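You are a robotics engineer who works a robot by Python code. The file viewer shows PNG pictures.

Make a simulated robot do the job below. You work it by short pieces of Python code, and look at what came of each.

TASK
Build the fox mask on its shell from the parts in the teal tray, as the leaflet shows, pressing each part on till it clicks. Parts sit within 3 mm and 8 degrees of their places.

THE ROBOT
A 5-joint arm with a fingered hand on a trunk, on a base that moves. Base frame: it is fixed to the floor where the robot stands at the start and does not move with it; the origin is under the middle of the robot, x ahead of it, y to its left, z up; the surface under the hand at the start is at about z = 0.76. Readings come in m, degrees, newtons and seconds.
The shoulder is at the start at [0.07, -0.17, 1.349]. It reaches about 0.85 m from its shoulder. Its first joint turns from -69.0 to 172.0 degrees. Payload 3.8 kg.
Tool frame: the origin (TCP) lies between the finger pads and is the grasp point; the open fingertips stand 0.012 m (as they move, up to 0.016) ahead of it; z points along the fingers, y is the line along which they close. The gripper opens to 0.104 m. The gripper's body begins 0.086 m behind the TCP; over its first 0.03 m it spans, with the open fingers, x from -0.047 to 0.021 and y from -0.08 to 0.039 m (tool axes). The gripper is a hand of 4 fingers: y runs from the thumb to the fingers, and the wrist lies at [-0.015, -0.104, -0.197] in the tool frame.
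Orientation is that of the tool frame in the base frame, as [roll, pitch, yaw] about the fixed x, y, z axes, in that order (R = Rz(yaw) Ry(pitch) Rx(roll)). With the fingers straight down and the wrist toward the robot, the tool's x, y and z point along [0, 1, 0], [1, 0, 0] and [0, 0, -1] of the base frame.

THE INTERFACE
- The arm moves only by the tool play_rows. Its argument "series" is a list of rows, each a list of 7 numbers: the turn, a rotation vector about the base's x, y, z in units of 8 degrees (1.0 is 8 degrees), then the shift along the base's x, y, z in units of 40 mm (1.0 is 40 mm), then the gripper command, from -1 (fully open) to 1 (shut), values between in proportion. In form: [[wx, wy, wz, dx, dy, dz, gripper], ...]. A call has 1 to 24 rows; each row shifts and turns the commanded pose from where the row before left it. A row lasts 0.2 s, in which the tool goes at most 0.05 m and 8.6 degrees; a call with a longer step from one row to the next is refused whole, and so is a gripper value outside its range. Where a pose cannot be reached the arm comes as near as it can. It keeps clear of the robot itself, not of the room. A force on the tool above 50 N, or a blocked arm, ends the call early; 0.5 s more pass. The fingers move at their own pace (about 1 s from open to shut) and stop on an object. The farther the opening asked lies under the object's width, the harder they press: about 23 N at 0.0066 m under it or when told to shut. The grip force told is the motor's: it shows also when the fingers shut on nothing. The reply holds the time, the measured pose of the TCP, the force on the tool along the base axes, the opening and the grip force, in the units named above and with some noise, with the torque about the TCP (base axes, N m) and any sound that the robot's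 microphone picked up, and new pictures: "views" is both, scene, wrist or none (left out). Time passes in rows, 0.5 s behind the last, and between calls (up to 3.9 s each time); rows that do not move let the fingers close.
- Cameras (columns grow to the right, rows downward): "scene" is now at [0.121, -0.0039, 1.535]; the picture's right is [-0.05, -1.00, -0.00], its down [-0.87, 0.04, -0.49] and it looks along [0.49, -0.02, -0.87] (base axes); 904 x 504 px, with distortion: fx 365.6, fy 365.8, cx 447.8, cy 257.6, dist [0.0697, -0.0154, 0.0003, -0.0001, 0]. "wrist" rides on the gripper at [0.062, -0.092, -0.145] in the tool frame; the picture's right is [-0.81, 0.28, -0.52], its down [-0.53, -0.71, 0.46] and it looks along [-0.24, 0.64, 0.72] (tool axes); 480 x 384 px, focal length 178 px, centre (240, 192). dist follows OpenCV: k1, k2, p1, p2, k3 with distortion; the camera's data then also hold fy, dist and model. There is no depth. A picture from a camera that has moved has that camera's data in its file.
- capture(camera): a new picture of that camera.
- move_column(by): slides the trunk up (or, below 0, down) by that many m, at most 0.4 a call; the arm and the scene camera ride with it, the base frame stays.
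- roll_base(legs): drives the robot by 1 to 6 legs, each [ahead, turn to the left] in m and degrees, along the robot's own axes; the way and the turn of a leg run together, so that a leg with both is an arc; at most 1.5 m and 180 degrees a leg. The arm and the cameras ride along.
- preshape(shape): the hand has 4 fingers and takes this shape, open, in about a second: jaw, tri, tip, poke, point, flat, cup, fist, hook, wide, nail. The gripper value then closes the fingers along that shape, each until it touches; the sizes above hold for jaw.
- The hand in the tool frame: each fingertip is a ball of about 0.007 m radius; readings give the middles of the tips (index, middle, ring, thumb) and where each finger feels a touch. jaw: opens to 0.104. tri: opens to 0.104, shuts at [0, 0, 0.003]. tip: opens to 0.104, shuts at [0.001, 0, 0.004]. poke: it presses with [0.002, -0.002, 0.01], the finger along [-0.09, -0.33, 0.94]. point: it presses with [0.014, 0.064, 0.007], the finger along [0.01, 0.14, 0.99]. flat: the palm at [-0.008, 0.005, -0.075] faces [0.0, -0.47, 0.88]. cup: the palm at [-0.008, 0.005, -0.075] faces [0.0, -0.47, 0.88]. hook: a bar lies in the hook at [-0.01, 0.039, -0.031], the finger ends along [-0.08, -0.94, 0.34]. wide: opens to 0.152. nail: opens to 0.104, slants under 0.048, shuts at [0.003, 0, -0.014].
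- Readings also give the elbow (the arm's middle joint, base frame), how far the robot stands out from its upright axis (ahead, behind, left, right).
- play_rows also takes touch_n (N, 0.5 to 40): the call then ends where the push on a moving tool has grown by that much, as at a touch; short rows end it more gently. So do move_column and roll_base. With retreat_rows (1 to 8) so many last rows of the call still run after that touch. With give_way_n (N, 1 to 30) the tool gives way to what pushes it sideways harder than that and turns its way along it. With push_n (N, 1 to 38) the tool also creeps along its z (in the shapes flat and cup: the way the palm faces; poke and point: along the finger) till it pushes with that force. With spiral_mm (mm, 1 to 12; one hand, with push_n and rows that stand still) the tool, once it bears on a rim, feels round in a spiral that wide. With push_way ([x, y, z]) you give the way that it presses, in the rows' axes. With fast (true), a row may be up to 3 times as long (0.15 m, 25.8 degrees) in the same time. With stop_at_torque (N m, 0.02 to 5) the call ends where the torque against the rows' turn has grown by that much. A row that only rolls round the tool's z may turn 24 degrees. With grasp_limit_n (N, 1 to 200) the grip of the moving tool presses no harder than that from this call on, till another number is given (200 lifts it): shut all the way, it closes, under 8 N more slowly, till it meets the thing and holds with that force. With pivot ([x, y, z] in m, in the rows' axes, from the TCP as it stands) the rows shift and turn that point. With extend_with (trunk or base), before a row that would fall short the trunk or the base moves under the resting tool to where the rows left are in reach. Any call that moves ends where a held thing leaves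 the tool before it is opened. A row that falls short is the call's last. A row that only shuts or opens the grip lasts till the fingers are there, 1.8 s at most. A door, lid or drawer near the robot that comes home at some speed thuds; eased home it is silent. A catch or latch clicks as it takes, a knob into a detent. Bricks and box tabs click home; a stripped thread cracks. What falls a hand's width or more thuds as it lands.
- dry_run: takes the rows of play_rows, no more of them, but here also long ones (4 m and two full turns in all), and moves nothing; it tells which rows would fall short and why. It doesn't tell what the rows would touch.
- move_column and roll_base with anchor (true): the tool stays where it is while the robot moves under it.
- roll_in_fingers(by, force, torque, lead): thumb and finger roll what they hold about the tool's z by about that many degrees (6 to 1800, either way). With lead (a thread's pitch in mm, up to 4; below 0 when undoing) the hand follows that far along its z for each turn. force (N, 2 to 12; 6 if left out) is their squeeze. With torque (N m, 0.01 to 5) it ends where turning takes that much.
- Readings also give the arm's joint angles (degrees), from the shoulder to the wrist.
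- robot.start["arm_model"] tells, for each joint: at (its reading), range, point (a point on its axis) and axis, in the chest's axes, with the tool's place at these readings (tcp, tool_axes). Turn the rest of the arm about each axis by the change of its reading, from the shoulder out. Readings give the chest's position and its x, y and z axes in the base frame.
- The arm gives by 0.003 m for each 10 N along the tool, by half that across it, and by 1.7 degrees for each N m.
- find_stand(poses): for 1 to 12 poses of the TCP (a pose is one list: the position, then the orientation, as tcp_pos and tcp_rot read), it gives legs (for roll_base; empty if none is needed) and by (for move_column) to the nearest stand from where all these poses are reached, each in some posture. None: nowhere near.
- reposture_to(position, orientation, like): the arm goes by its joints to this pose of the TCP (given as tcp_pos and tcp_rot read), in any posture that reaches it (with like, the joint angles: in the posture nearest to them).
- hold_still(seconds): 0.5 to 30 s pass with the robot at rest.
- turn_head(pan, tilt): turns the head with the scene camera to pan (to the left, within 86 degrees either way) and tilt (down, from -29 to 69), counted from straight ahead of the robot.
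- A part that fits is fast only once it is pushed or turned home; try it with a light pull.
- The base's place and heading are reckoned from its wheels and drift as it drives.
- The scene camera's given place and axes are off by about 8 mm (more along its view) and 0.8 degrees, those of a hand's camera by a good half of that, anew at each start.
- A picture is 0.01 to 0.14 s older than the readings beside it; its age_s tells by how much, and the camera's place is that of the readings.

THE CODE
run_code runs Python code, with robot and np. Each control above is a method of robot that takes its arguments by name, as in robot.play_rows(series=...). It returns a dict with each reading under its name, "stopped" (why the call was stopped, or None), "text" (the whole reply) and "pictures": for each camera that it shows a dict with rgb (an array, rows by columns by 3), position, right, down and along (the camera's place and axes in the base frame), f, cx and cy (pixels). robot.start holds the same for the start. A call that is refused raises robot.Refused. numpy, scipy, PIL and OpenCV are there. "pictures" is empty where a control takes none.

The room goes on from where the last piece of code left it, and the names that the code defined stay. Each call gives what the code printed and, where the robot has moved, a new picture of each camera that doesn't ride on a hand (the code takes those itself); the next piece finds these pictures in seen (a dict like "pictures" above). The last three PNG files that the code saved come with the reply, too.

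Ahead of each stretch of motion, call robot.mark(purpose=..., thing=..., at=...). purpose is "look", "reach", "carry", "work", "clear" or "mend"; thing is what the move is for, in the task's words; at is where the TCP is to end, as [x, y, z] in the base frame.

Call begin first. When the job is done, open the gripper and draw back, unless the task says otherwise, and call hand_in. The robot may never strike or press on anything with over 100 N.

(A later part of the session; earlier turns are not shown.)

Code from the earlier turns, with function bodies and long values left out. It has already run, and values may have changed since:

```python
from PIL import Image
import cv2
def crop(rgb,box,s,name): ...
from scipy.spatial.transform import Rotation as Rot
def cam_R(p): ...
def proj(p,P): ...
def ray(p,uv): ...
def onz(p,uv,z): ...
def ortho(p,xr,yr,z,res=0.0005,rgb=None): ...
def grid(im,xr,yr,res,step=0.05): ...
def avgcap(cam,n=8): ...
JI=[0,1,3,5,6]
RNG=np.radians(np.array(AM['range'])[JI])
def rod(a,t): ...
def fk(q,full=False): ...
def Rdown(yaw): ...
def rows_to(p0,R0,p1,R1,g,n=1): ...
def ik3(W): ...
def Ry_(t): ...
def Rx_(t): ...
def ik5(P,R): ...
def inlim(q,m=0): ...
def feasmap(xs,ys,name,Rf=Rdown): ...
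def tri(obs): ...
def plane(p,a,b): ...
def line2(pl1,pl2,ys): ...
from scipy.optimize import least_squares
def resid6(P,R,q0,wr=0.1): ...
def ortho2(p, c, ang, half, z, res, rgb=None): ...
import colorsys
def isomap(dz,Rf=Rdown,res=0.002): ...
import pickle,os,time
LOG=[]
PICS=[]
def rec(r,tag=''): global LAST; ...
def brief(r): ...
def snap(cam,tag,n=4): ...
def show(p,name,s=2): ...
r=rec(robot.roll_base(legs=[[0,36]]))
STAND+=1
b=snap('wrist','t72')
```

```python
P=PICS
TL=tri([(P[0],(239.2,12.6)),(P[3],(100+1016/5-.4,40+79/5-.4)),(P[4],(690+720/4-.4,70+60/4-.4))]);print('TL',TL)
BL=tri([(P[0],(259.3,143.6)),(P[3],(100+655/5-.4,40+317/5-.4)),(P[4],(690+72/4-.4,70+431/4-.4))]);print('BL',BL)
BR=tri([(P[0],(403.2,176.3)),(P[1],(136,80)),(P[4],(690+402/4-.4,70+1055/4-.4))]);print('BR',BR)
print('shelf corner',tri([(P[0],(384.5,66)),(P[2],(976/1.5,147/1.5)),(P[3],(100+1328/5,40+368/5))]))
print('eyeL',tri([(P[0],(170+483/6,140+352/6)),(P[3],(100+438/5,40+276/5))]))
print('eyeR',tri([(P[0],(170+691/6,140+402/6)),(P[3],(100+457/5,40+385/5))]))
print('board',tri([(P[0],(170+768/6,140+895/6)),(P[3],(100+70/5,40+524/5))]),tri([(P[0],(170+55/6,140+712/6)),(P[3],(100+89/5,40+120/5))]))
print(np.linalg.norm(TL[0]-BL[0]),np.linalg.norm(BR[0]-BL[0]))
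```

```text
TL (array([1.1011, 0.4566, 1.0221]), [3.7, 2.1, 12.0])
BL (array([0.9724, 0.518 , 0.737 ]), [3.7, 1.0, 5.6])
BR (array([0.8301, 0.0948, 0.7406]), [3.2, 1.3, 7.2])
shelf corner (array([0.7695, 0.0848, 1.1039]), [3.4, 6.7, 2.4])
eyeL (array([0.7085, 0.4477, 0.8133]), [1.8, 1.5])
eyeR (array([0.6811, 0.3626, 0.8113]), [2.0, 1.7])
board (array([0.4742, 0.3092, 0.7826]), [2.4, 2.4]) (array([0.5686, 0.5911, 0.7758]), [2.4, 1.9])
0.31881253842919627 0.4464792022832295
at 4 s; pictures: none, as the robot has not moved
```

```python
ANG=np.radians(-18.2); EU=np.array([np.cos(ANG),np.sin(ANG),0]); EV=np.array([-np.sin(ANG),np.cos(ANG),0]); EZ=np.array([0,0,1.])
def uvz(P): P=np.asarray(P,float); return np.stack([P@EU,P@EV,P[...,2]],-1)
def xyz(U): U=np.asarray(U,float); return U[...,0:1]*EU+U[...,1:2]*EV+U[...,2:3]*EZ
def Rz(d): return rod(EZ,np.radians(d))
CAMP=np.array([0.062,-0.092,-0.145])
_p=PICS[1]; _R=Rdown(90); CAMP=_R.T@(_p['position']-np.array([0.4054,-0.2811,1.0106])); CAMR=cam_R(_p)@_R; print(CAMP,CAMR)
def wcam(P,R): 
    M=CAMR@R.T; return dict(position=P+R@CAMP,right=M[0],down=M[1],along=M[2],f=178.1,cx=240.,cy=192.)
def chest(st=None):
    st=st or LAST; return np.array(st['chest position']),np.array(st['chest axes']).T
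def qof(st=None): return np.radians(np.array((st or LAST)['joint angles'])[JI])
def tool(st=None):
    st=st or LAST; return np.array(st['tcp_pos']),Rot.from_euler('xyz',st['tcp_rot'],degrees=True).as_matrix()
HS=np.array([[x,y,z,0.008] for x in(-0.04,0.016) for y in(-0.062,0.066) for z in (0.003,-0.04,-0.08)]+[[-0.012,-0.02,-0.1,0.05],[-0.012,-0.06,-0.145,0.045],[0.062,-0.092,-0.145,0.03],[-0.015,-0.104,-0.197,0.055]])
def spheres(q,cp,cR):
    p,R,pts,_=fk(q,True)
    S=[HS[:,:3]@R.T+p]; r=[HS[:,3]]
    t=np.linspace(0,1,5)[:,None]
    S+= [pts[2]*(1-t)+pts[3]*t, pts[1]*(1-t[2:])+pts[2]*t[2:]]; r+=[np.full(5,0.06),np.full(3,0.065)]
    return np.vstack(S)@cR.T+cp,np.concatenate(r)
def boxd(U,lo,hi):
    d=np.maximum(np.maximum(np.array(lo)-U,U-np.array(hi)),-9); return np.where((d<0).all(-1),d.max(-1),np.linalg.norm(np.maximum(d,0),axis=-1))
LF0=np.array([0.755,0.79,0.76]); LFA=np.radians(24)
def envd(Pw):
    U=uvz(Pw); out={}
    out['table']=boxd(U,(0.313,-1.5,0.70),(1.0,0.8,0.80))
    out['shell']=boxd(U,(0.37,0.43,0.7),(0.71,0.74,0.83))
    out['shelf']=boxd(U,(0.69,-1.5,1.07),(1.0,0.335,1.13))
    D=U-LF0; L=np.stack([D[:,0]*np.cos(LFA)-D[:,2]*np.sin(LFA),D[:,1],D[:,0]*np.sin(LFA)+D[:,2]*np.cos(LFA)],-1)
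    out['leaf']=boxd(L,(0,-0.455,0),(0.2,0.0,0.33)); out['wall']=0.97-U[:,0]
    return out
def clear(q,cp,cR):
    S,r=spheres(q,cp,cR); return {k:float((v-r).min()) for k,v in envd(S).items()}
def leafpt(s,t): return xyz(LF0+np.array([t*np.sin(LFA),-s,t*np.cos(LFA)]))
HM=np.zeros((384,480),np.uint8); cv2.fillPoly(HM,[np.array([(245,180),(288,135),(310,130),(480,160),(480,384),(415,315),(340,262),(325,232),(270,280),(235,300),(210,305),(212,285),(250,235),(265,198)])],1)
FREE=cv2.distanceTransform(np.pad(1-HM,1),cv2.DIST_L2,3)[1:-1,1:-1]
def viewscore(q,cp,cR,panels):
    p,R=fk(q); c=wcam(cR@p+cp,cR@R); sc=[]
    for s,t,w,h in panels:
        C=np.array([leafpt(s+a*w,t+b*h) for a,b in((-1,-1),(1,-1),(1,1),(-1,1))])
        if ((C-c['position'])@c['along']).min()<0.02: return -1
        uv=proj(c,C)
        if uv.min()<0 or uv[:,0].max()>479 or uv[:,1].max()>383: return -0.5
        if FREE[uv[:,1].astype(int),uv[:,0].astype(int)].min()<10: return -0.3
        J=np.stack([(uv[1]+uv[2]-uv[0]-uv[3])/4/w,(uv[2]+uv[3]-uv[0]-uv[1])/4/h],-1)/1000
        sc.append(np.linalg.svd(J)[1][1])
    return min(sc)
cp,cR=chest(); rng=np.random.default_rng(0)
def searchview(panels,cp,cR,N=6000,q0=None):
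    best=[];lo=np.radians([-30,0,15,-105,-120]);hi=np.radians([80,72,135,105,120])
    def f(q):
        if (q<lo).any() or (q>hi).any(): return -9
        v=viewscore(q,cp,cR,panels)
        if v<0: return v
        return v-60*max(0,0.035-min(clear(q,cp,cR).values()))-(0.15*np.abs(q-q0).sum() if q0 is not None else 0)
    Qs=rng.uniform(lo,hi,(N,5)); F=np.array([f(q) for q in Qs])
    for i in np.argsort(-F)[:5]:
        q=Qs[i];v=F[i]
        for k in range(900):
            q2=q+rng.normal(0,0.1*rng.random()**2,5); v2=f(q2)
            if v2>v:q,v=q2,v2
        best.append((v,q))
    best.sort(key=lambda a:-a[0]); return best
for nm,pan in dict(above=[(0.385,0.052,0.03,0.04)],right=[(0.385,0.052,0.03,0.04),(0.28,0.052,0.035,0.04),(0.385,0.145,0.045,0.045),(0.28,0.145,0.045,0.045)],
                   top=[(0.17,0.235,0.045,0.045),(0.28,0.235,0.045,0.045),(0.385,0.235,0.045,0.045)],left=[(0.06,0.052,0.045,0.045),(0.17,0.052,0.045,0.045),(0.06,0.145,0.045,0.045),(0.17,0.145,0.045,0.045)]).items():
    for v,q in searchview(pan,cp,cR,4000)[:3]:
        p,R=fk(q); print(nm,round(v,2),np.degrees(q).round(),uvz(cR@p+cp),(cR@R)[:,2].round(2),{k:round(x,3) for k,x in clear(q,cp,cR).items()})
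```

```text
[ 0.0618 -0.0913 -0.1442] [[-0.8102  0.2766 -0.5167]
 [-0.5338 -0.7122  0.4558]
 [-0.2419  0.6452  0.7247]]
above 1.15 [ -4.  51.  37.  45. -26.] [0.672  0.4301 0.9061] [ 0.85  0.46 -0.26] {'table': 0.048, 'shell': 0.056, 'shelf': 0.067, 'leaf': 0.08, 'wall': 0.235}
above 1.07 [ -1.  51.  58.  -3. -18.] [0.6881 0.4807 0.9165] [ 0.89  0.04 -0.45] {'table': 0.091, 'shell': 0.061, 'shelf': 0.071, 'leaf': 0.093, 'wall': 0.232}
above 0.97 [ 10.  53.  56. -21.   3.] [0.7295 0.4949 0.9633] [ 0.76 -0.16 -0.63] {'table': 0.13, 'shell': 0.1, 'shelf': 0.054, 'leaf': 0.082, 'wall': 0.202}
right 0.67 [ 30.  56.  49. -53.   4.] [0.7926 0.4487 1.0565] [ 0.47 -0.5  -0.73] {'table': 0.229, 'shell': 0.204, 'shelf': 0.035, 'leaf': 0.036, 'wall': 0.108}
right 0.6 [-24.  59.  95. -91. 111.] [0.6359 0.2745 0.92  ] [ 0.33 -0.22 -0.92] {'table': 0.084, 'shell': 0.14, 'shelf': 0.048, 'leaf': 0.127, 'wall': 0.263}
right 0.59 [ 16.  47.  59. -37. -33.] [0.7064 0.5042 0.9651] [ 0.85 -0.33 -0.42] {'table': 0.124, 'shell': 0.094, 'shelf': 0.11, 'leaf': 0.113, 'wall': 0.232}
top 0.73 [ 51.  66.  40. -63.  -9.] [0.8587 0.3759 1.2032] [ 0.35 -0.56 -0.75] {'table': 0.376, 'shell': 0.37, 'shelf': 0.046, 'leaf': 0.128, 'wall': 0.035}
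top 0.68 [ 15.  71.  74. -74.  32.] [0.7882 0.4006 1.1846] [ 0.51 -0.53 -0.68] {'table': 0.341, 'shell': 0.317, 'shelf': 0.036, 'leaf': 0.139, 'wall': 0.114}
top 0.67 [ 18.  71.  74. -78.  27.] [0.785  0.3928 1.1948] [ 0.48 -0.58 -0.66] {'table': 0.353, 'shell': 0.331, 'shelf': 0.036, 'leaf': 0.146, 'wall': 0.117}
left 0.63 [ 11.  54.  60. -57.  68.] [0.7299 0.431  0.9494] [ 0.31 -0.1  -0.95] {'table': 0.118, 'shell': 0.088, 'shelf': 0.035, 'leaf': 0.035, 'wall': 0.16}
left 0.58 [ 41.  60.  57. -77.  -0.] [0.7777 0.426  1.1621] [ 0.31 -0.58 -0.76] {'table': 0.339, 'shell': 0.312, 'shelf': 0.05, 'leaf': 0.107, 'wall': 0.115}
left 0.57 [-25.  65.  87. -63. 104.] [0.6791 0.34   0.9261] [ 0.37 -0.05 -0.93] {'table': 0.092, 'shell': 0.106, 'shelf': 0.035, 'leaf': 0.075, 'wall': 0.212}
at 4 s; pictures: none, as the robot has not moved
```

```python
def stand(u,v,head,hz): return xyz([u,v,hz]),Rz(head)
for st in [(0.0,0.22,72,1.349),(0.0,0.22,72,1.25),(0.0,0.3,40,1.25)]:
  cp,cR=stand(*st)
  for nm,pan in dict(above=[(0.385,0.052,0.028,0.038)],fin=[(0.28,0.052,0.032,0.038)],s8=[(0.385,0.145,0.04,0.04)],s2=[(0.17,0.24,0.045,0.045)]).items():
    for v,q in searchview(pan,cp,cR,3000)[:2]:
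        p,R=fk(q); print(st,nm,round(v,2),np.degrees(q).round(),uvz(cR@p+cp),uvz((cR@R)[:,2]).round(2),round(min(clear(q,cp,cR).values()),3))
```

```text
(0.0, 0.22, 72, 1.349) above 1.02 [-27.  53.  63. -91.  -8.] [0.7015 0.2246 0.9214] [ 0.39 -0.89  0.23] 0.035
(0.0, 0.22, 72, 1.349) above 1.0 [-21.  66.  73. -42. -36.] [0.7731 0.5465 0.9706] [ 1.   -0.01 -0.05] 0.036
(0.0, 0.22, 72, 1.349) fin 1.12 [ -1.  54.  56. -24.  -4.] [0.7502 0.6207 0.9063] [ 0.83 -0.09 -0.55] 0.041
(0.0, 0.22, 72, 1.349) fin 1.07 [-11.  61.  62. -20.  15.] [0.7534 0.6103 0.9287] [ 0.78 -0.01 -0.63] 0.047
(0.0, 0.22, 72, 1.349) s8 1.01 [-27.  63.  80. -43. -85.] [0.72   0.5625 0.9415] [0.86 0.51 0.01] 0.035
(0.0, 0.22, 72, 1.349) s8 0.96 [ -6.  65.  71. -58. -59.] [0.7916 0.5735 1.0478] [ 0.99 -0.1   0.11] 0.038
(0.0, 0.22, 72, 1.349) s2 1.34 [  2.  61.  53.  -2. -57.] [0.7917 0.6925 1.0496] [0.9  0.41 0.1 ] 0.063
(0.0, 0.22, 72, 1.349) s2 1.21 [ 40.  45.  22. -21. -90.] [0.7861 0.7284 0.9837] [ 0.99  0.1  -0.09] 0.035
(0.0, 0.22, 72, 1.25) above 0.95 [ -0.  62.  77. -68. -65.] [0.7603 0.5951 0.9692] [ 0.99 -0.13  0.1 ] 0.035
(0.0, 0.22, 72, 1.25) above 0.83 [-18.  72.  84. -69.  42.] [0.7449 0.5531 0.9289] [ 0.72 -0.42 -0.55] 0.035
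(0.0, 0.22, 72, 1.25) fin 1.03 [  1.  60.  76. -54. -62.] [0.7425 0.6507 0.9468] [1.   0.05 0.03] 0.043
(0.0, 0.22, 72, 1.25) fin 0.9 [ 13.  52.  72. -61. -93.] [0.7187 0.6938 0.9438] [0.98 0.19 0.03] 0.036
(0.0, 0.22, 72, 1.25) s8 0.91 [  9.  56.  70. -70. -40.] [0.7405 0.6007 0.9218] [ 0.88 -0.42 -0.2 ] 0.035
(0.0, 0.22, 72, 1.25) s8 0.9 [  7.  57.  72. -72. -54.] [0.7464 0.5905 0.9347] [ 0.93 -0.35 -0.07] 0.035
(0.0, 0.22, 72, 1.25) s2 1.42 [  8.  67.  61. -21. -70.] [0.8103 0.7099 1.0643] [0.9  0.33 0.28] 0.036
(0.0, 0.22, 72, 1.25) s2 1.23 [ 22.  61.  61. -37. -86.] [0.8061 0.7244 1.085 ] [0.94 0.21 0.26] 0.042
(0.0, 0.3, 40, 1.25) above 1.18 [  5.  46.  90. -34. -13.] [0.763  0.4993 0.921 ] [ 0.85 -0.09 -0.52] 0.035
(0.0, 0.3, 40, 1.25) above 1.15 [ 10.  38.  92. -45. -94.] [0.7527 0.5337 0.9457] [0.99 0.1  0.06] 0.042
(0.0, 0.3, 40, 1.25) fin 1.11 [ 12.  30.  88. -31. -93.] [0.7239 0.5977 0.9369] [0.98 0.2  0.09] 0.039
(0.0, 0.3, 40, 1.25) fin 1.05 [  0.  35.  97. -21. -92.] [0.6805 0.5807 0.9484] [0.91 0.35 0.21] 0.041
(0.0, 0.3, 40, 1.25) s8 1.43 [ -7.  58.  87.  -6. -71.] [0.7725 0.4865 0.9784] [0.9  0.38 0.22] 0.042
(0.0, 0.3, 40, 1.25) s8 1.19 [  5.  56.  91. -33.  -6.] [0.7993 0.4816 0.9948] [ 0.9  -0.08 -0.43] 0.038
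(0.0, 0.3, 40, 1.25) s2 1.31 [ 66.  27.  31. -94.  92.] [0.7294 0.607  0.9435] [-0.18  0.42 -0.89] 0.035
(0.0, 0.3, 40, 1.25) s2 1.19 [ 58.  20.  44. -44. -89.] [0.8136 0.7198 1.0287] [ 0.95 -0.05 -0.29] 0.037
at 4 s; pictures: none, as the robot has not moved
```

```python
from scipy.interpolate import PchipInterpolator
def densify(Qs,n=400):
    Qs=np.array(Qs); d=np.r_[0,np.cumsum(np.linalg.norm(np.diff(Qs,axis=0),axis=1)+1e-9)]
    return PchipInterpolator(d/d[-1],Qs)(np.linspace(0,1,n))
def timed(Qd,vmax=0.036,wmax=7.0,jmax=10.0,nmin=2):
    F=[fk(q) for q in Qd]
    e=[max(np.linalg.norm(F[i+1][0]-F[i][0])/vmax,np.degrees(Rot.from_matrix(F[i+1][1]@F[i][1].T).magnitude())/wmax,np.degrees(np.abs(Qd[i+1]-Qd[i]).max())/jmax)+1e-9 for i in range(len(Qd)-1)]
    s=np.r_[0,np.cumsum(e)]; n=max(nmin,int(np.ceil(s[-1]+1.6)))
    w=np.ones(n); 
    if n>=4: w[0]=0.5; w[-1]=0.35; w[-2]=0.8
    t=np.r_[0,np.cumsum(w)]/w.sum()*s[-1]
    return np.stack([np.interp(t,s,Qd[:,j]) for j in range(5)],-1)
def poserows(poses,g):
    g=np.broadcast_to(g,(len(poses)-1,)); rows=[]
    for i in range(len(poses)-1):
        (p0,R0),(p1,R1)=poses[i],poses[i+1]
        rows.append([float(a) for a in np.r_[Rot.from_matrix(R1@R0.T).as_rotvec(degrees=True)/8,(p1-p0)/0.04,g[i]]])
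    return rows
def qposes(Qt,cp,cR): return [(cR@p+cp,cR@R) for p,R in map(fk,Qt)]
def pathclear(Qd,cp,cR):
    C=[clear(q,cp,cR) for q in Qd]; return {k:round(min(c[k] for c in C),3) for k in C[0]}
cp,cR=chest(); q0=qof()
print(qposes([q0],cp,cR)[0][0],tool()[0])
qA=np.radians([-22,57,95,-88,105])
for mid in ([], [np.radians([-30,92,122,-66,116])]):
    Qt=timed(densify([q0]+mid+[qA])); ps=qposes(Qt,cp,cR)
    print(len(Qt),pathclear(Qt,cp,cR)); print(np.array([uvz(p) for p,R in ps]).round(3))
    print(robot.dry_run(series=poserows(ps,-1)[:24])['text'])
print(viewscore(qA,cp,cR,[(0.385,0.052,0.028,0.038)]))
```

```text
[0.3908 0.2997 1.0104] [0.3909 0.2997 1.011 ]
18 {'table': 0.073, 'shell': 0.124, 'shelf': 0.014, 'leaf': 0.126, 'wall': 0.263}
[[0.278 0.407 1.01 ]
 [0.291 0.418 1.014]
 [0.319 0.437 1.022]
 [0.349 0.452 1.03 ]
 [0.381 0.464 1.038]
 [0.414 0.471 1.045]
 [0.449 0.473 1.05 ]
 [0.483 0.469 1.052]
 [0.516 0.461 1.051]
 [0.547 0.448 1.047]
 [0.575 0.431 1.038]
 [0.598 0.41  1.025]
 [0.616 0.387 1.007]
 [0.627 0.362 0.986]
 [0.632 0.337 0.962]
 [0.63  0.314 0.936]
 [0.624 0.296 0.915]
 [0.621 0.289 0.906]]
every row is in reach
fingertips at the last pose, as now bent (base frame): [[0.735, 0.07, 0.922], [0.73, 0.053, 0.923], [0.723, 0.038, 0.928], [0.628, 0.098, 0.884]]
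20 {'table': 0.073, 'shell': 0.116, 'shelf': 0.034, 'leaf': 0.127, 'wall': 0.277}
[[0.278 0.407 1.01 ]
 [0.286 0.418 1.019]
 [0.306 0.44  1.037]
 [0.327 0.458 1.055]
 [0.351 0.473 1.071]
 [0.378 0.485 1.085]
 [0.406 0.492 1.095]
 [0.436 0.493 1.1  ]
 [0.466 0.49  1.098]
 [0.495 0.48  1.089]
 [0.522 0.467 1.077]
 [0.547 0.451 1.06 ]
 [0.569 0.433 1.041]
 [0.586 0.413 1.021]
 [0.6   0.391 0.999]
 [0.61  0.368 0.976]
 [0.617 0.344 0.953]
 [0.62  0.319 0.931]
 [0.621 0.298 0.914]
 [0.621 0.289 0.906]]
every row is in reach
fingertips at the last pose, as now bent (base frame): [[0.735, 0.07, 0.922], [0.73, 0.053, 0.923], [0.723, 0.038, 0.928], [0.628, 0.098, 0.884]]
0.5576379949744338
at 4 s; pictures: scene
```

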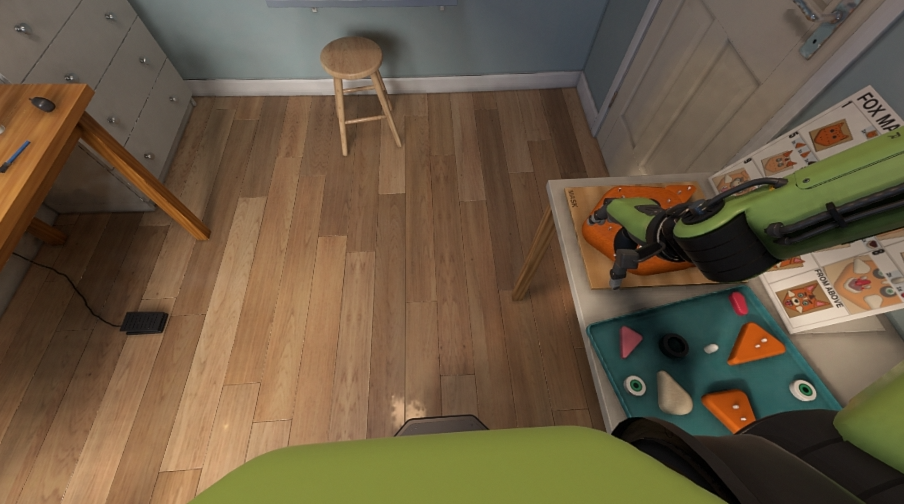

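```python
def ikw(P,R,cp,cR,q0,w=(1,1,1),wr=0.1):
    # exact position, orientation error weighted about base axes
    w=np.array(w,float)
    def f(q):
        p,Rr=fk(q); return np.r_[30*(cR@p+cp-P),wr*w*Rot.from_matrix(cR@Rr@R.T).as_rotvec()]
    s=least_squares(f,np.clip(q0,RNG[:,0]+1e-3,RNG[:,1]-1e-3),bounds=(RNG[:,0],RNG[:,1]),xtol=1e-12,ftol=1e-12)
    p,Rr=fk(s.x); return s.x,Rot.from_matrix(cR@Rr@R.T).as_rotvec(degrees=True),np.linalg.norm(cR@p+cp-P)
def play(rows,**kw):
    for i in range(0,len(rows),24):
        r=rec(robot.play_rows(series=rows[i:i+24],**kw))
        if r['stopped']: break
    return r
def goq(Qs,g,minclear=0.02,vmax=0.036,wmax=7.0,**kw):
    cp,cR=chest(); Qt=timed(densify([qof()]+list(Qs)),vmax,wmax); ps=qposes(Qt,cp,cR)
    c=pathclear(Qt,cp,cR)
    if minclear is not None and min(c.values())<minclear: raise Exception(f'clearance {c}')
    ps[0]=tool()
    if np.ndim(g)==1 and len(g)==2: g=np.linspace(g[0],g[1],len(ps))[1:]
    r=play(poserows(ps,g),**kw); p,R=tool()
    print('err mm',((p-ps[-1][0])*1000).round(1),'deg',Rot.from_matrix(R@ps[-1][1].T).as_rotvec(degrees=True).round(2),'dq',np.degrees(qof()-Qt[-1]).round(1),'rows',len(ps)-1)
    return r
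cp,cR=chest()
qD1,e,d=ikw(xyz([0.46,0.47,0.90]),Rdown(72+30),cp,cR,np.radians([0,40,90,-70,0]),w=(1,1,0.01)); print(np.degrees(qD1),e,d)
Qt=timed(densify([qof(),qD1])); print(pathclear(Qt,cp,cR),len(Qt)); print(np.array([uvz(p) for p,R in qposes(Qt,cp,cR)]).round(3))
robot.mark(purpose='look',thing='shell pegs',at=list(map(float,xyz([0.46,0.47,0.90]))))
r=rec(robot.preshape(shape='nail')); brief(r); print(r['fingertips'])
r=goq([qD1],[-1,0.45],minclear=0.03); brief(r); print(r['fingertips'])
b=snap('wrist','D1'); show(b,'a.png'); a=snap('scene','D1')
```

```text
[  6.8764  34.6268  92.957  -86.5468  69.5408] [-0.0011 -0.0028 -9.3922] 1.2016294068495873e-09
{'table': 0.089, 'shell': 0.059, 'shelf': 0.113, 'leaf': 0.202, 'wall': 0.318} 19
[[0.278 0.407 1.01 ]
 [0.289 0.418 1.016]
 [0.313 0.439 1.029]
 [0.34  0.457 1.042]
 [0.368 0.472 1.055]
 [0.398 0.483 1.067]
 [0.43  0.49  1.078]
 [0.464 0.493 1.086]
 [0.497 0.49  1.089]
 [0.527 0.484 1.085]
 [0.551 0.474 1.073]
 [0.566 0.464 1.053]
 [0.571 0.456 1.025]
 [0.562 0.451 0.993]
 [0.544 0.451 0.964]
 [0.521 0.455 0.939]
 [0.494 0.461 0.919]
 [0.471 0.467 0.905]
 [0.46  0.47  0.9  ]]
tcp_pos [0.391, 0.2998, 1.0112] | tcp_rot [-179.9, 0.0, 162.3] | ft_force [0.1, 0.4, 0.2] | finger_gap 0.0987 | gripper_force 0.0 | joint [-53.1, 128.4, 0.0, 134.7, 0.0, -44.7, 128.4] | robot [0.003, 0.0063, 72.4] | chest [-0.0001, -0.0009, 1.3491] 
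[[0.0, 0.0578, 0.0021], [-0.0087, -0.0027, -0.0449], [-0.0248, -0.0074, -0.0528], [0.0008, -0.0587, 0.0021]]
err mm [ 0.2  1.2 -0.2] deg [ 0.22  0.03 -0.16] dq [ 0.  -0.  -0.1 -0.1  0.2] rows 18
tcp_pos [0.584, 0.3038, 0.8998] | tcp_rot [-180.0, -0.2, 92.4] | ft_force [0.7, -0.1, -0.1] | finger_gap 0.0303 | gripper_force 8.4 | joint [6.9, 34.6, 0.0, 92.9, 0.0, -86.6, 69.7] | robot [0.003, 0.0063, 72.4] | chest [-0.0, -0.0011, 1.3496] 
    joints allow a turn about the tool's z of : [0.0, 0.0]
[[0.002, 0.0204, -0.0148], [-0.0081, -0.0039, -0.0469], [-0.025, -0.007, -0.0548], [0.0013, -0.022, -0.0154]]
at 9 s; pictures: scene, a.png
```

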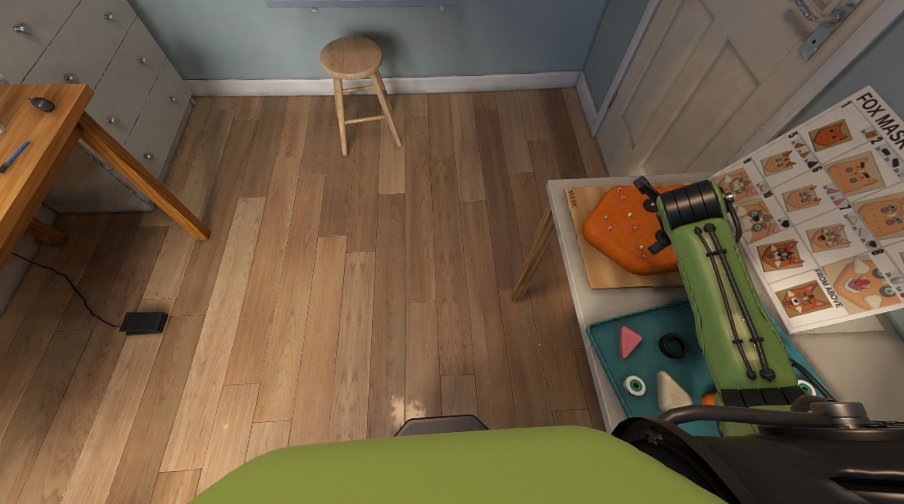

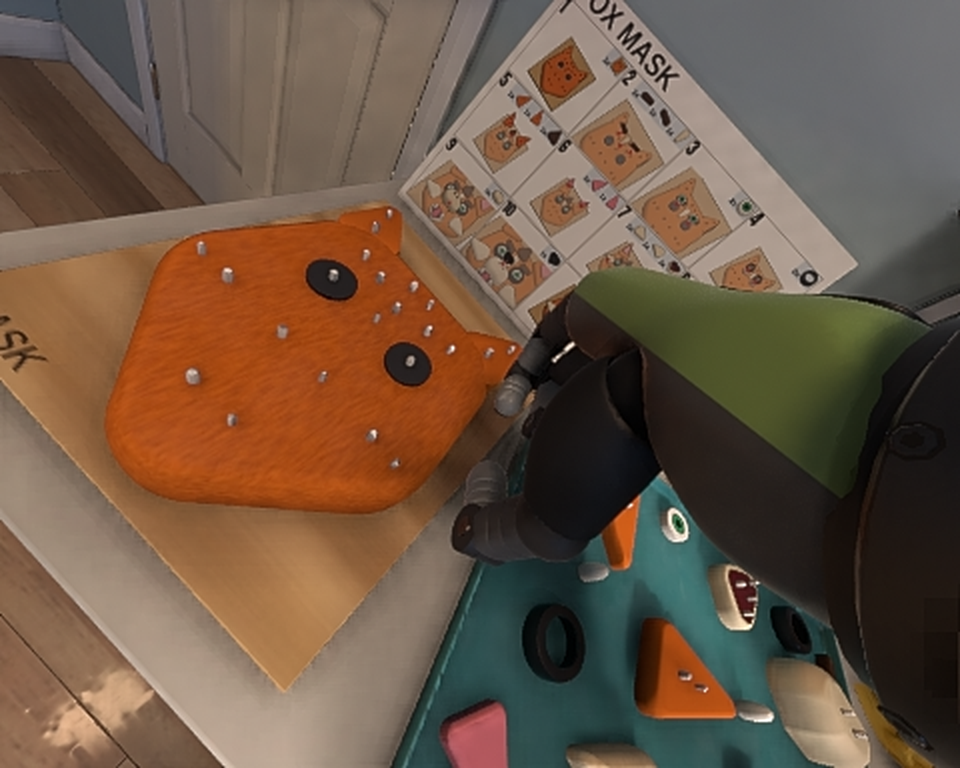

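```python
def leafH(p,corn,res=0.00033):
    pass
def leafview(p,res=0.0004,s=(-0.02,0.47),t=(-0.02,0.34)):
    S,T=np.meshgrid(np.arange(s[0],s[1],res),np.arange(t[1],t[0],-res))
    U=LF0+np.stack([T*np.sin(LFA),-S,T*np.cos(LFA)],-1)
    uv=proj(p,xyz(U)).astype(np.float32); return cv2.remap(p['rgb'],uv[...,0],uv[...,1],cv2.INTER_CUBIC)
Image.fromarray(leafview(PICS[7])).save('a.png'); Image.fromarray(leafview(PICS[6])).save('b.png')
crop(PICS[6]['rgb'],(40,90,280,290),5,'c.png')
```

```text
at 9 s; pictures: a.png, b.png, c.png
```

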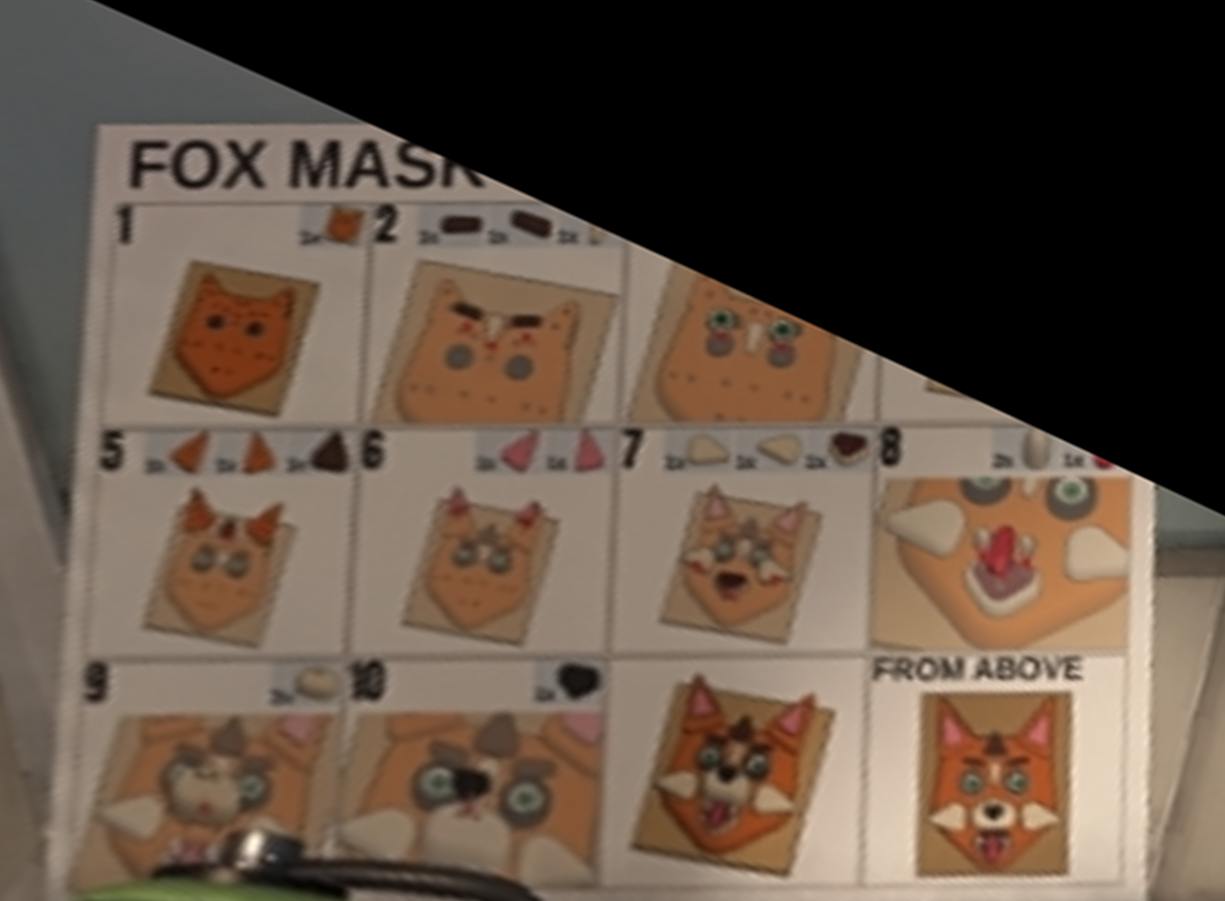

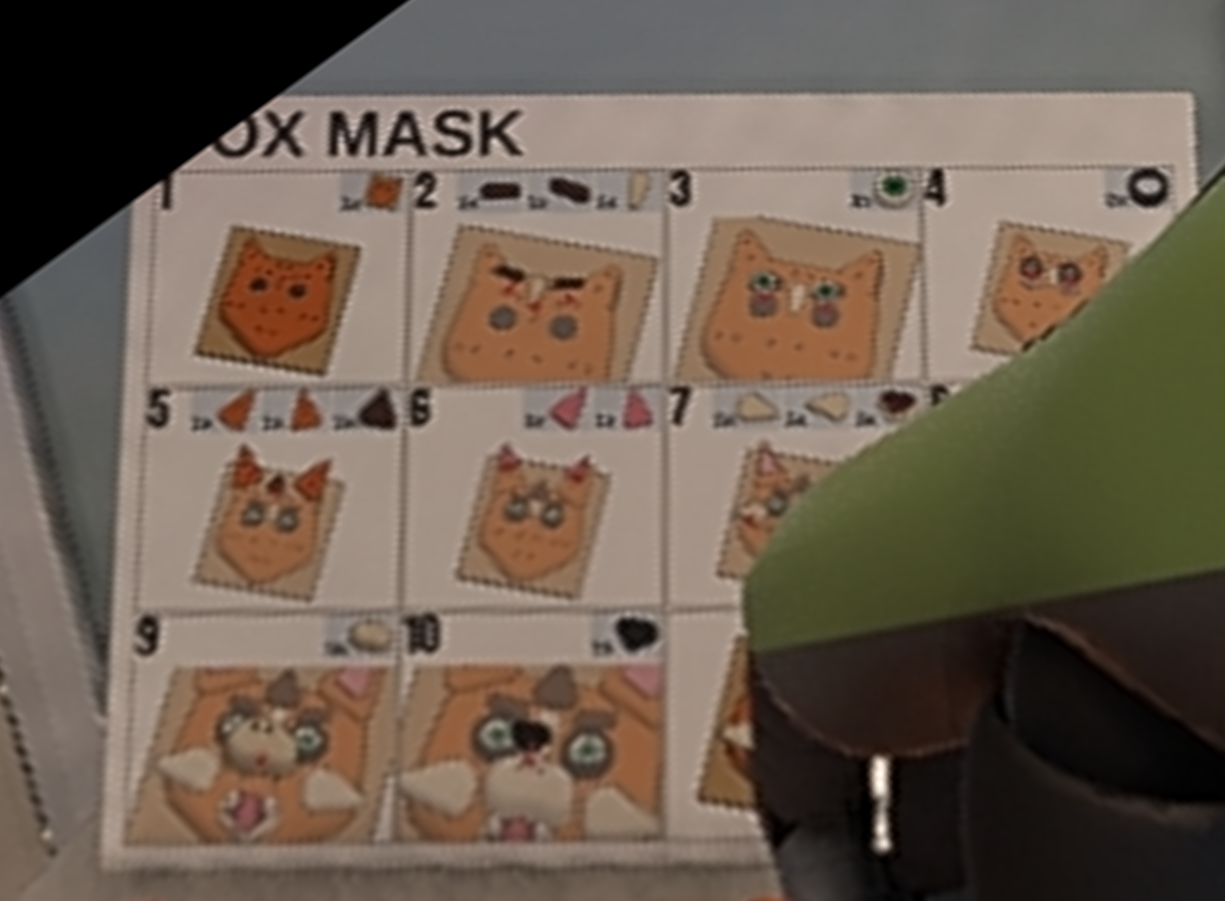

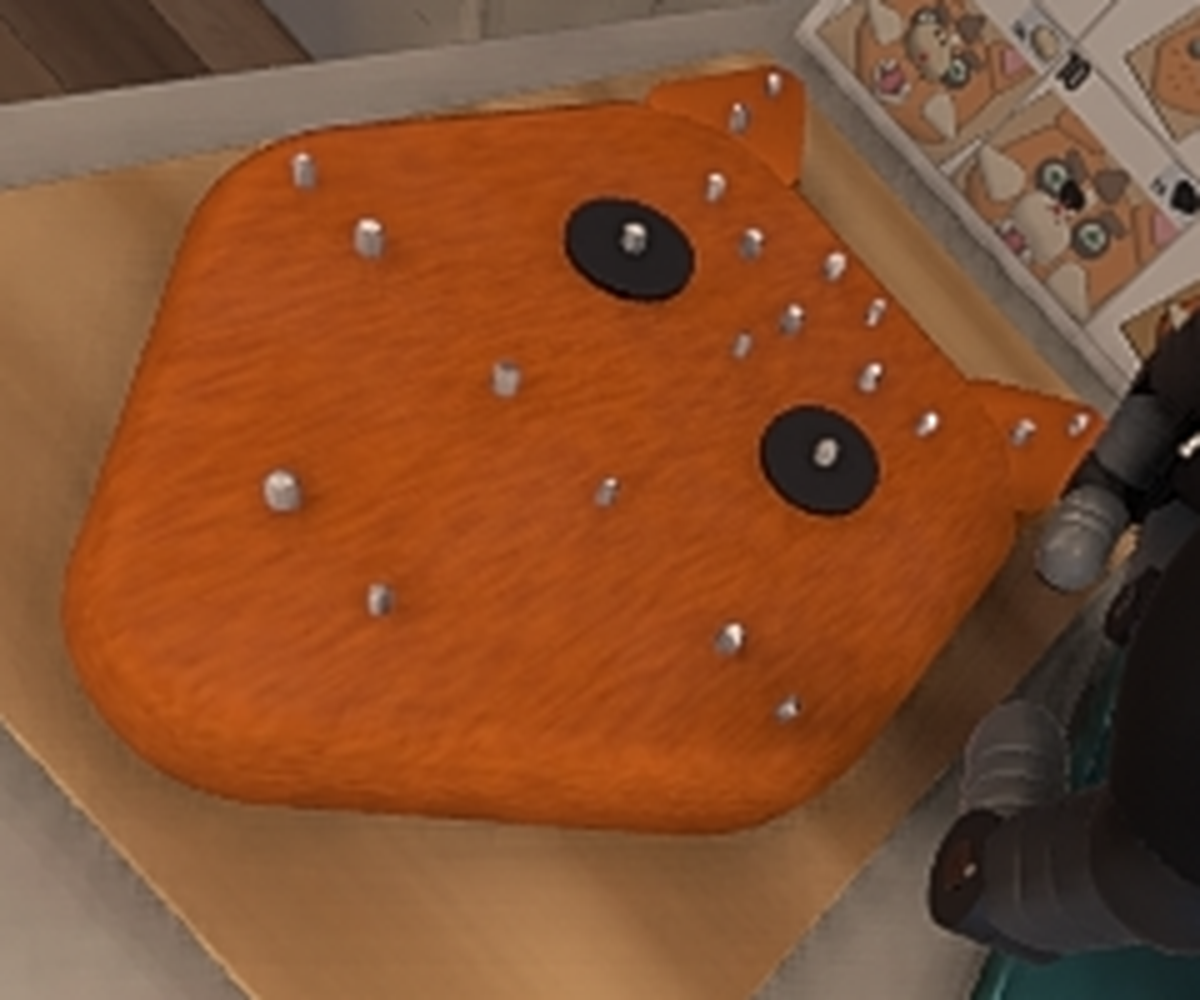

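```python
HM=np.zeros((384,480),np.uint8); cv2.fillPoly(HM,[np.array([(245,195),(270,160),(288,135),(310,130),(480,160),(480,384),(415,315),(340,255),(328,238),(280,282),(232,280),(224,265),(235,232),(255,215)])],1)
FREE=cv2.distanceTransform(np.pad(1-HM,1),cv2.DIST_L2,3)[1:-1,1:-1]
# leaflet plane from the wrist camera's corners
P=PICS
BL=tri([(P[6],(199.3,95.2)),(P[3],(100+655/5-.4,40+317/5-.4))]); print(uvz(BL[0]),BL[1])
for nm,pan in dict(s2=[(0.17,0.235,0.04,0.04),(0.17,0.285,0.03,0.005)],s56=[(0.06,0.15,0.04,0.035),(0.17,0.15,0.04,0.035)],s910=[(0.06,0.05,0.04,0.035),(0.17,0.05,0.04,0.035)],
                   above=[(0.385,0.052,0.028,0.038)],af=[(0.385,0.052,0.028,0.038),(0.28,0.052,0.032,0.038)],s78=[(0.385,0.145,0.04,0.04),(0.29,0.17,0.03,0.02)]).items():
    for v,q in searchview(pan,cp,cR,5000)[:4]:
        p,R=fk(q); print(nm,round(v,2),np.degrees(q).round(),uvz(cR@p+cp),uvz((cR@R)[:,2]).round(2),round(min(clear(q,cp,cR).values()),3))
```

```text
[0.7399 0.7597 0.7655] [0.5, 0.3]
s2 0.92 [ 27.  47.  51.   1. -95.] [0.6939 0.6295 1.1427] [0.74 0.53 0.42] 0.102
s2 0.88 [ 45.  41.  36. -80. 113.] [0.644  0.5225 0.9545] [ 0.06  0.37 -0.93] 0.087
s2 0.84 [ 30.  49.  34.  27. -24.] [0.7154 0.609  1.1002] [ 0.81  0.57 -0.12] 0.051
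s2 0.8 [ -4.  65.  81.  -4. -90.] [0.6112 0.5772 1.1439] [0.4  0.82 0.42] 0.057
s56 0.69 [ 14.  52.  58. -60.  71.] [0.7251 0.4262 0.9389] [ 0.28 -0.01 -0.96] 0.035
s56 0.68 [ 15.  59.  62. -63.  59.] [0.7602 0.4295 1.0222] [ 0.41 -0.08 -0.91] 0.035
s56 0.67 [ 43.  58.  43. -59.  19.] [0.8101 0.4447 1.112 ] [ 0.41 -0.24 -0.88] 0.035
s56 0.63 [ 30.  64.  63. -70.  13.] [0.7927 0.425  1.1673] [ 0.59 -0.36 -0.72] 0.044
s910 0.66 [ 16.  55.  62. -69.  47.] [0.7294 0.4115 0.9825] [ 0.35 -0.27 -0.9 ] 0.035
s910 0.63 [ 27.  43.  44. -68.  74.] [0.6586 0.4506 0.8803] [ 0.02 -0.03 -1.  ] 0.037
s910 0.57 [  4.  61.  77. -67.  81.] [0.7174 0.4419 1.0272] [ 0.42  0.1  -0.9 ] 0.036
s910 0.54 [  11.   64.   93. -101.   34.] [0.6629 0.3894 1.128 ] [ 0.51 -0.46 -0.73] 0.056
above 1.07 [ 10.  48.  52. -12. -16.] [0.7098 0.4975 0.924 ] [ 0.85  0.17 -0.51] 0.068
above 0.97 [ 10.  44.  61. -26. -97.] [0.6745 0.5311 0.9561] [0.85 0.52 0.07] 0.047
above 0.93 [ 41.  45.  27. -26. -20.] [0.7526 0.5292 0.9723] [ 0.72 -0.13 -0.68] 0.053
above 0.87 [-10.  52.  81. -24. -81.] [0.6234 0.4885 0.9577] [0.77 0.64 0.04] 0.052
af 0.7 [ 11.  43.  63. -96. 100.] [0.6093 0.3404 0.8604] [ 0.05 -0.16 -0.99] 0.04
af 0.68 [ 37.  57.  45. -56.   4.] [0.8012 0.4487 1.0842] [ 0.55 -0.34 -0.77] 0.035
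af 0.68 [ 24.  43.  48. -95.  89.] [0.6228 0.3585 0.877 ] [-0.07 -0.22 -0.97] 0.039
af 0.63 [ 29.  38.  47. -40. -75.] [0.6675 0.5481 0.9305] [ 0.96  0.08 -0.28] 0.036
s78 0.8 [ -9.  55.  76. -84. 107.] [0.6913 0.2932 0.9051] [ 0.34 -0.1  -0.94] 0.045
s78 0.79 [-18.  59.  81. -83. 110.] [0.6956 0.2729 0.9131] [ 0.4  -0.1  -0.91] 0.042
s78 0.77 [ 36.  45.  31. -27. -54.] [0.7604 0.5175 0.9751] [ 0.93 -0.09 -0.37] 0.065
s78 0.76 [ 36.  67.  52. -73. -17.] [0.8353 0.3445 1.1803] [ 0.57 -0.63 -0.52] 0.037
at 9 s; pictures: none, as the robot has not moved
```

```python
LF0=np.array([0.742,0.77,0.76])
def tcpw(q): cp,cR=chest(); return [float(a) for a in cR@fk(q)[0]+cp]
V1=np.radians([43,41,38,-79,110]); V1b=np.radians([25,47,50,-52,48]); V2=np.radians([8,48,53,-12,-16])
for q in (V1,V1b,V2): print(clear(q,cp,cR))
robot.mark(purpose='look',thing='leaflet',at=tcpw(V2))
r=goq([V1],0.45,minclear=0.035); brief(r); b=snap('wrist','V1'); show(b,'a.png')
r=goq([V1b],0.45,minclear=0.035); brief(r); b=snap('wrist','V1b'); show(b,'b.png')
r=goq([V2],0.45,minclear=0.035); brief(r); b=snap('wrist','V2',8); show(b,'c.png')
```

```text
{'table': 0.11544987749324154, 'shell': 0.08544987749324162, 'shelf': 0.10713233327065277, 'leaf': 0.09827607663180718, 'wall': 0.2558991182705126}
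{'table': 0.1131476238120277, 'shell': 0.08314762381202778, 'shelf': 0.09915438778941167, 'leaf': 0.04275808937445572, 'wall': 0.18726603285869958}
{'table': 0.09079833945607318, 'shell': 0.060798339456073276, 'shelf': 0.07527251168007723, 'leaf': 0.07332168735995373, 'wall': 0.2258758974669357}
err mm [-0.8  0.  -1.4] deg [-0.3   0.29  0.24] dq [-0.   0.  -0.2 -0.2 -0.4] rows 11
tcp_pos [0.7756, 0.2933, 0.9511] | tcp_rot [-167.9, -17.5, 28.4] | ft_force [0.1, 0.3, -0.1] | finger_gap 0.0283 | gripper_force 0.1 | joint [43.0, 41.0, 0.0, 37.8, 0.0, -79.2, 109.6] | robot [0.003, 0.0063, 72.4] | chest [-0.0, -0.0009, 1.3496] 
    joints allow a turn about the tool's z of : [0.0, 0.0]
err mm [-0.   0.5 -0.7] deg [ 0.19 -0.02 -0.29] dq [-0.5  0.1  0.7 -0.4  0.6] rows 13
tcp_pos [0.8191, 0.2514, 0.9403] | tcp_rot [166.7, 8.2, 98.2] | ft_force [-0.1, -0.8, 0.3] | finger_gap 0.0283 | gripper_force 0.0 | joint [24.5, 47.1, 0.0, 50.7, 0.0, -52.4, 48.6] | robot [0.003, 0.0063, 72.4] | chest [-0.0, -0.0009, 1.3496] 
    joints allow a turn about the tool's z of : [0.0, 0.0]
err mm [-0.7 -1.9  1.8] deg [-0.26  0.03  0.01] dq [-1.1  0.6  1.2 -0.5  0.9] rows 14
tcp_pos [0.8197, 0.2476, 0.9168] | tcp_rot [179.8, 58.9, 172.7] | ft_force [0.3, -0.3, -0.2] | finger_gap 0.0283 | gripper_force 0.2 | joint [6.9, 48.6, 0.0, 54.2, 0.0, -12.5, -15.1] | robot [0.003, 0.0063, 72.4] | chest [-0.0, -0.0011, 1.3496] 
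    joints allow a turn about the tool's z of : [0.0, 0.0]
at 19 s; pictures: scene, a.png, b.png, c.png
```

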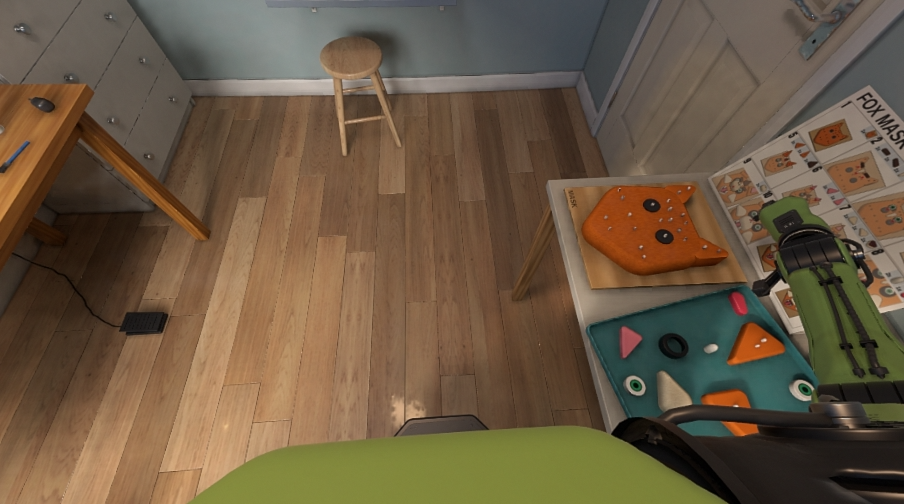

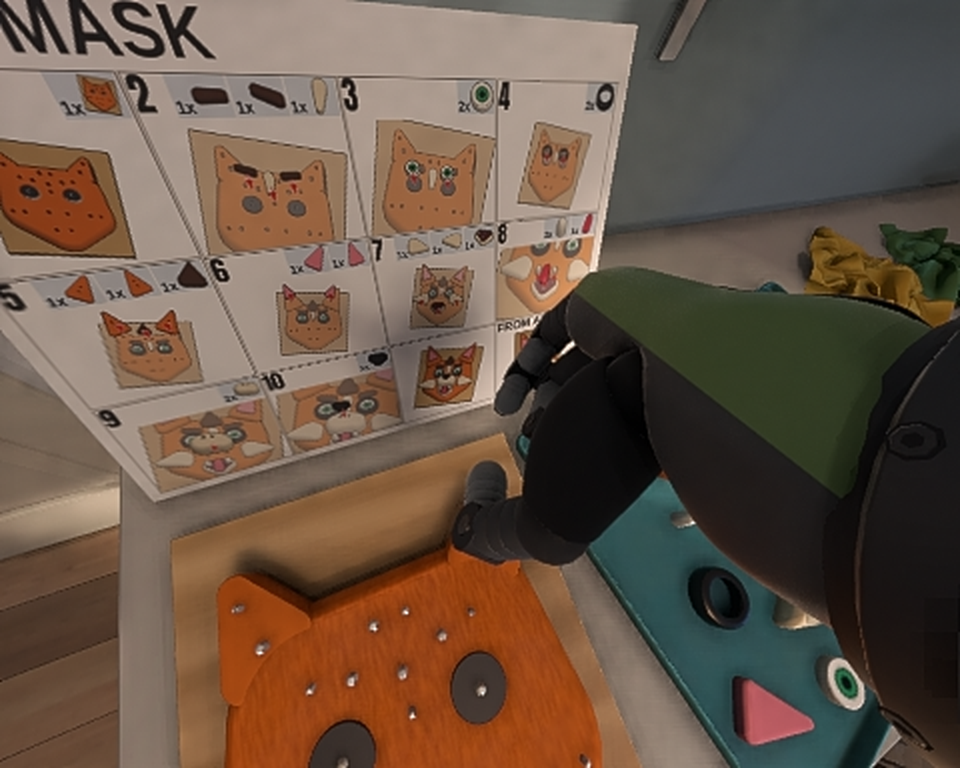

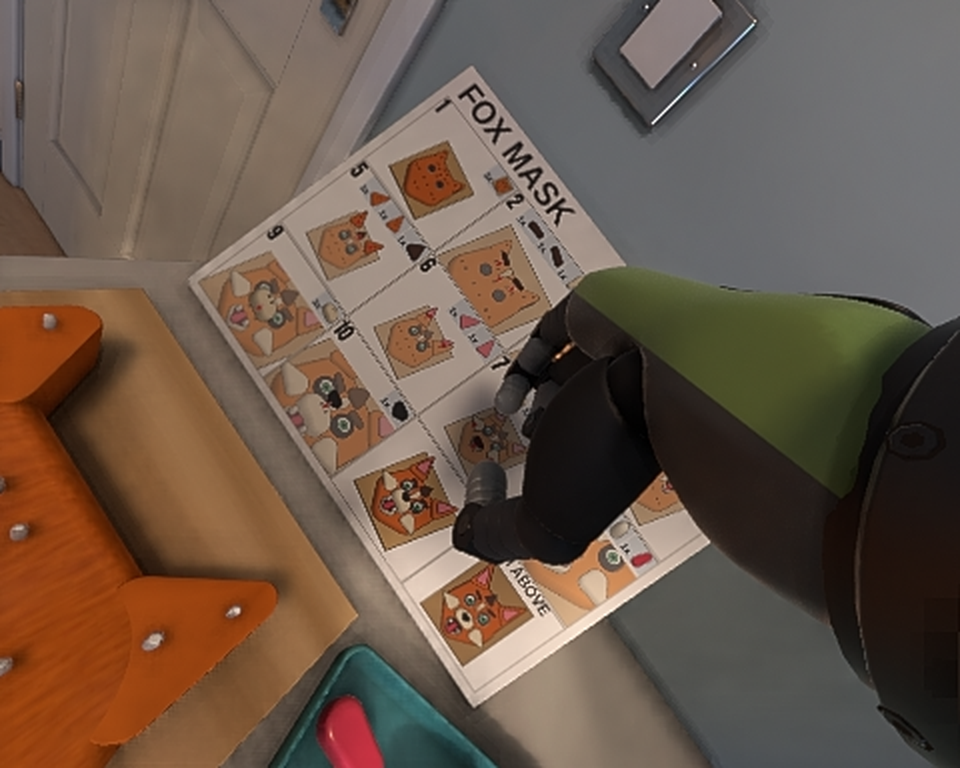

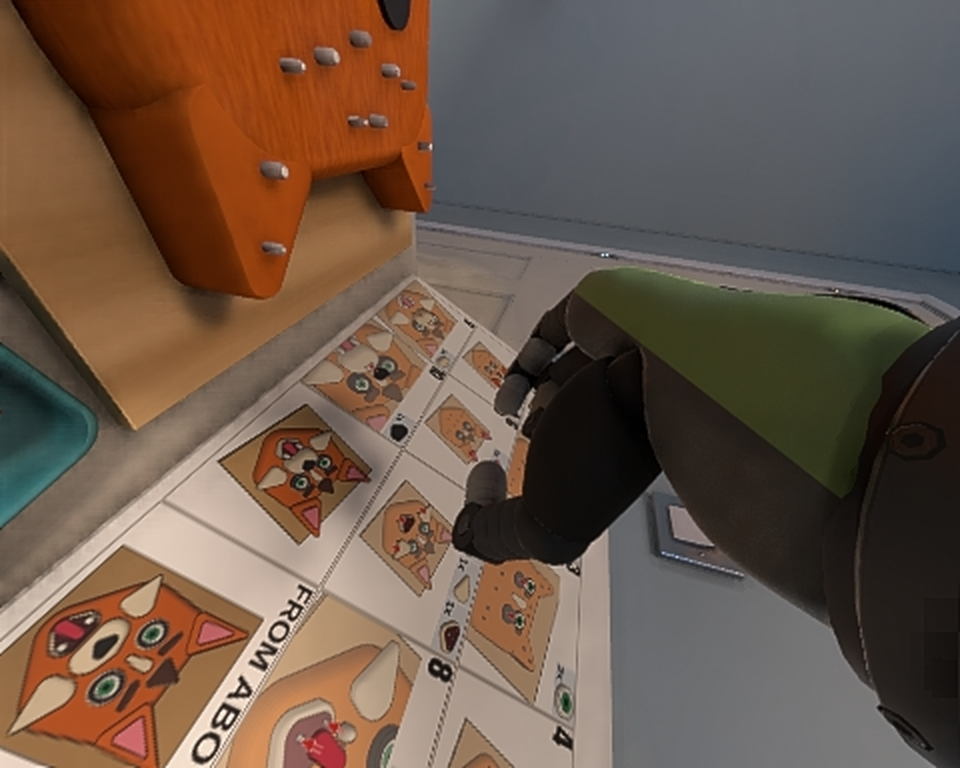

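```python
a=snap('scene','V2',8)
print([(p['id'],p['cam'],p['tag']) for p in PICS])
HM_OPEN=np.zeros((384,480),np.uint8); cv2.fillPoly(HM_OPEN,[np.array([(245,180),(288,135),(310,130),(480,160),(480,384),(415,315),(340,262),(325,232),(270,280),(235,300),(210,305),(212,285),(250,235),(265,198)])],1)
RES=0.0005; SS=(-0.03,0.47); TT=(-0.03,0.34)
def leafmap(p):
    S,T=np.meshgrid(np.arange(SS[0],SS[1],RES),np.arange(TT[1],TT[0],-RES))
    X=xyz(LF0+np.stack([T*np.sin(LFA),-S,T*np.cos(LFA)],-1)); uv=proj(p,X).astype(np.float32)
    uv[((X-p['position'])@p['along'])<0.01]=-99
    return uv
def gray(a): return cv2.cvtColor(a,cv2.COLOR_RGB2GRAY).astype(np.float32)
def validmask(p):
    m=np.ones(p['rgb'].shape[:2],np.uint8)
    if p['cam']=='wrist': m=1-cv2.dilate(HM_OPEN if p['id']<6 else HM,np.ones((9,9)))
    m[:2]=0;m[-2:]=0;m[:,:2]=0;m[:,-2:]=0
    return m
ids=[1,3,5,6,8,9,10,0,2,7,11]
R_={}
sift=cv2.SIFT_create(contrastThreshold=0.01)
for i in ids:
    p=PICS[i]; uv=leafmap(p); g=cv2.remap(gray(p['rgb']),uv[...,0],uv[...,1],cv2.INTER_CUBIC); m=cv2.remap(validmask(p),uv[...,0],uv[...,1],cv2.INTER_NEAREST)
    g8=np.clip(g*150/np.median(g[m>0]),0,255).astype(np.uint8)
    kp,de=sift.detectAndCompute(cv2.GaussianBlur(g8,(0,0),2.0),cv2.erode(m,np.ones((9,9))))
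    R_[i]=dict(g=g8,m=m,kp=kp,de=de,uv=uv)
def matchH(a,b):
    ms=cv2.BFMatcher().knnMatch(R_[a]['de'],R_[b]['de'],k=2)
    ms=[m for m,n in ms if m.distance<0.85*n.distance]
    A=np.float32([R_[a]['kp'][m.queryIdx].pt for m in ms]);B=np.float32([R_[b]['kp'][m.trainIdx].pt for m in ms])
    k=np.linalg.norm(A-B,axis=1)<110; A=A[k];B=B[k]
    if len(A)<6: return None,0
    H,inl=cv2.findHomography(A,B,cv2.RANSAC,3.0); return H,int(inl.sum())
HH={}
for i in ids:
    H,n=matchH(0,i) if i!=0 else (np.eye(3),999); HH[i]=H; print(i,n,[matchH(j,i)[1] for j in (8,9,7)])
```

```text
[(0, 'scene', 'start'), (1, 'wrist', 'start'), (2, 'scene', 't36'), (3, 'wrist', 't36'), (4, 'scene', 't72'), (5, 'wrist', 't72'), (6, 'wrist', 'D1'), (7, 'scene', 'D1'), (8, 'wrist', 'V1'), (9, 'wrist', 'V1b'), (10, 'wrist', 'V2'), (11, 'scene', 'V2')]
1 108 [59, 46, 87]
3 238 [115, 137, 156]
5 101 [121, 114, 194]
6 294 [382, 383, 296]
8 224 [1990, 431, 264]
9 245 [448, 1771, 293]
10 146 [286, 275, 192]
0 999 [242, 244, 400]
2 516 [266, 247, 450]
7 398 [277, 295, 1136]
11 271 [207, 241, 505]
at 19 s; pictures: none, as the robot has not moved
```

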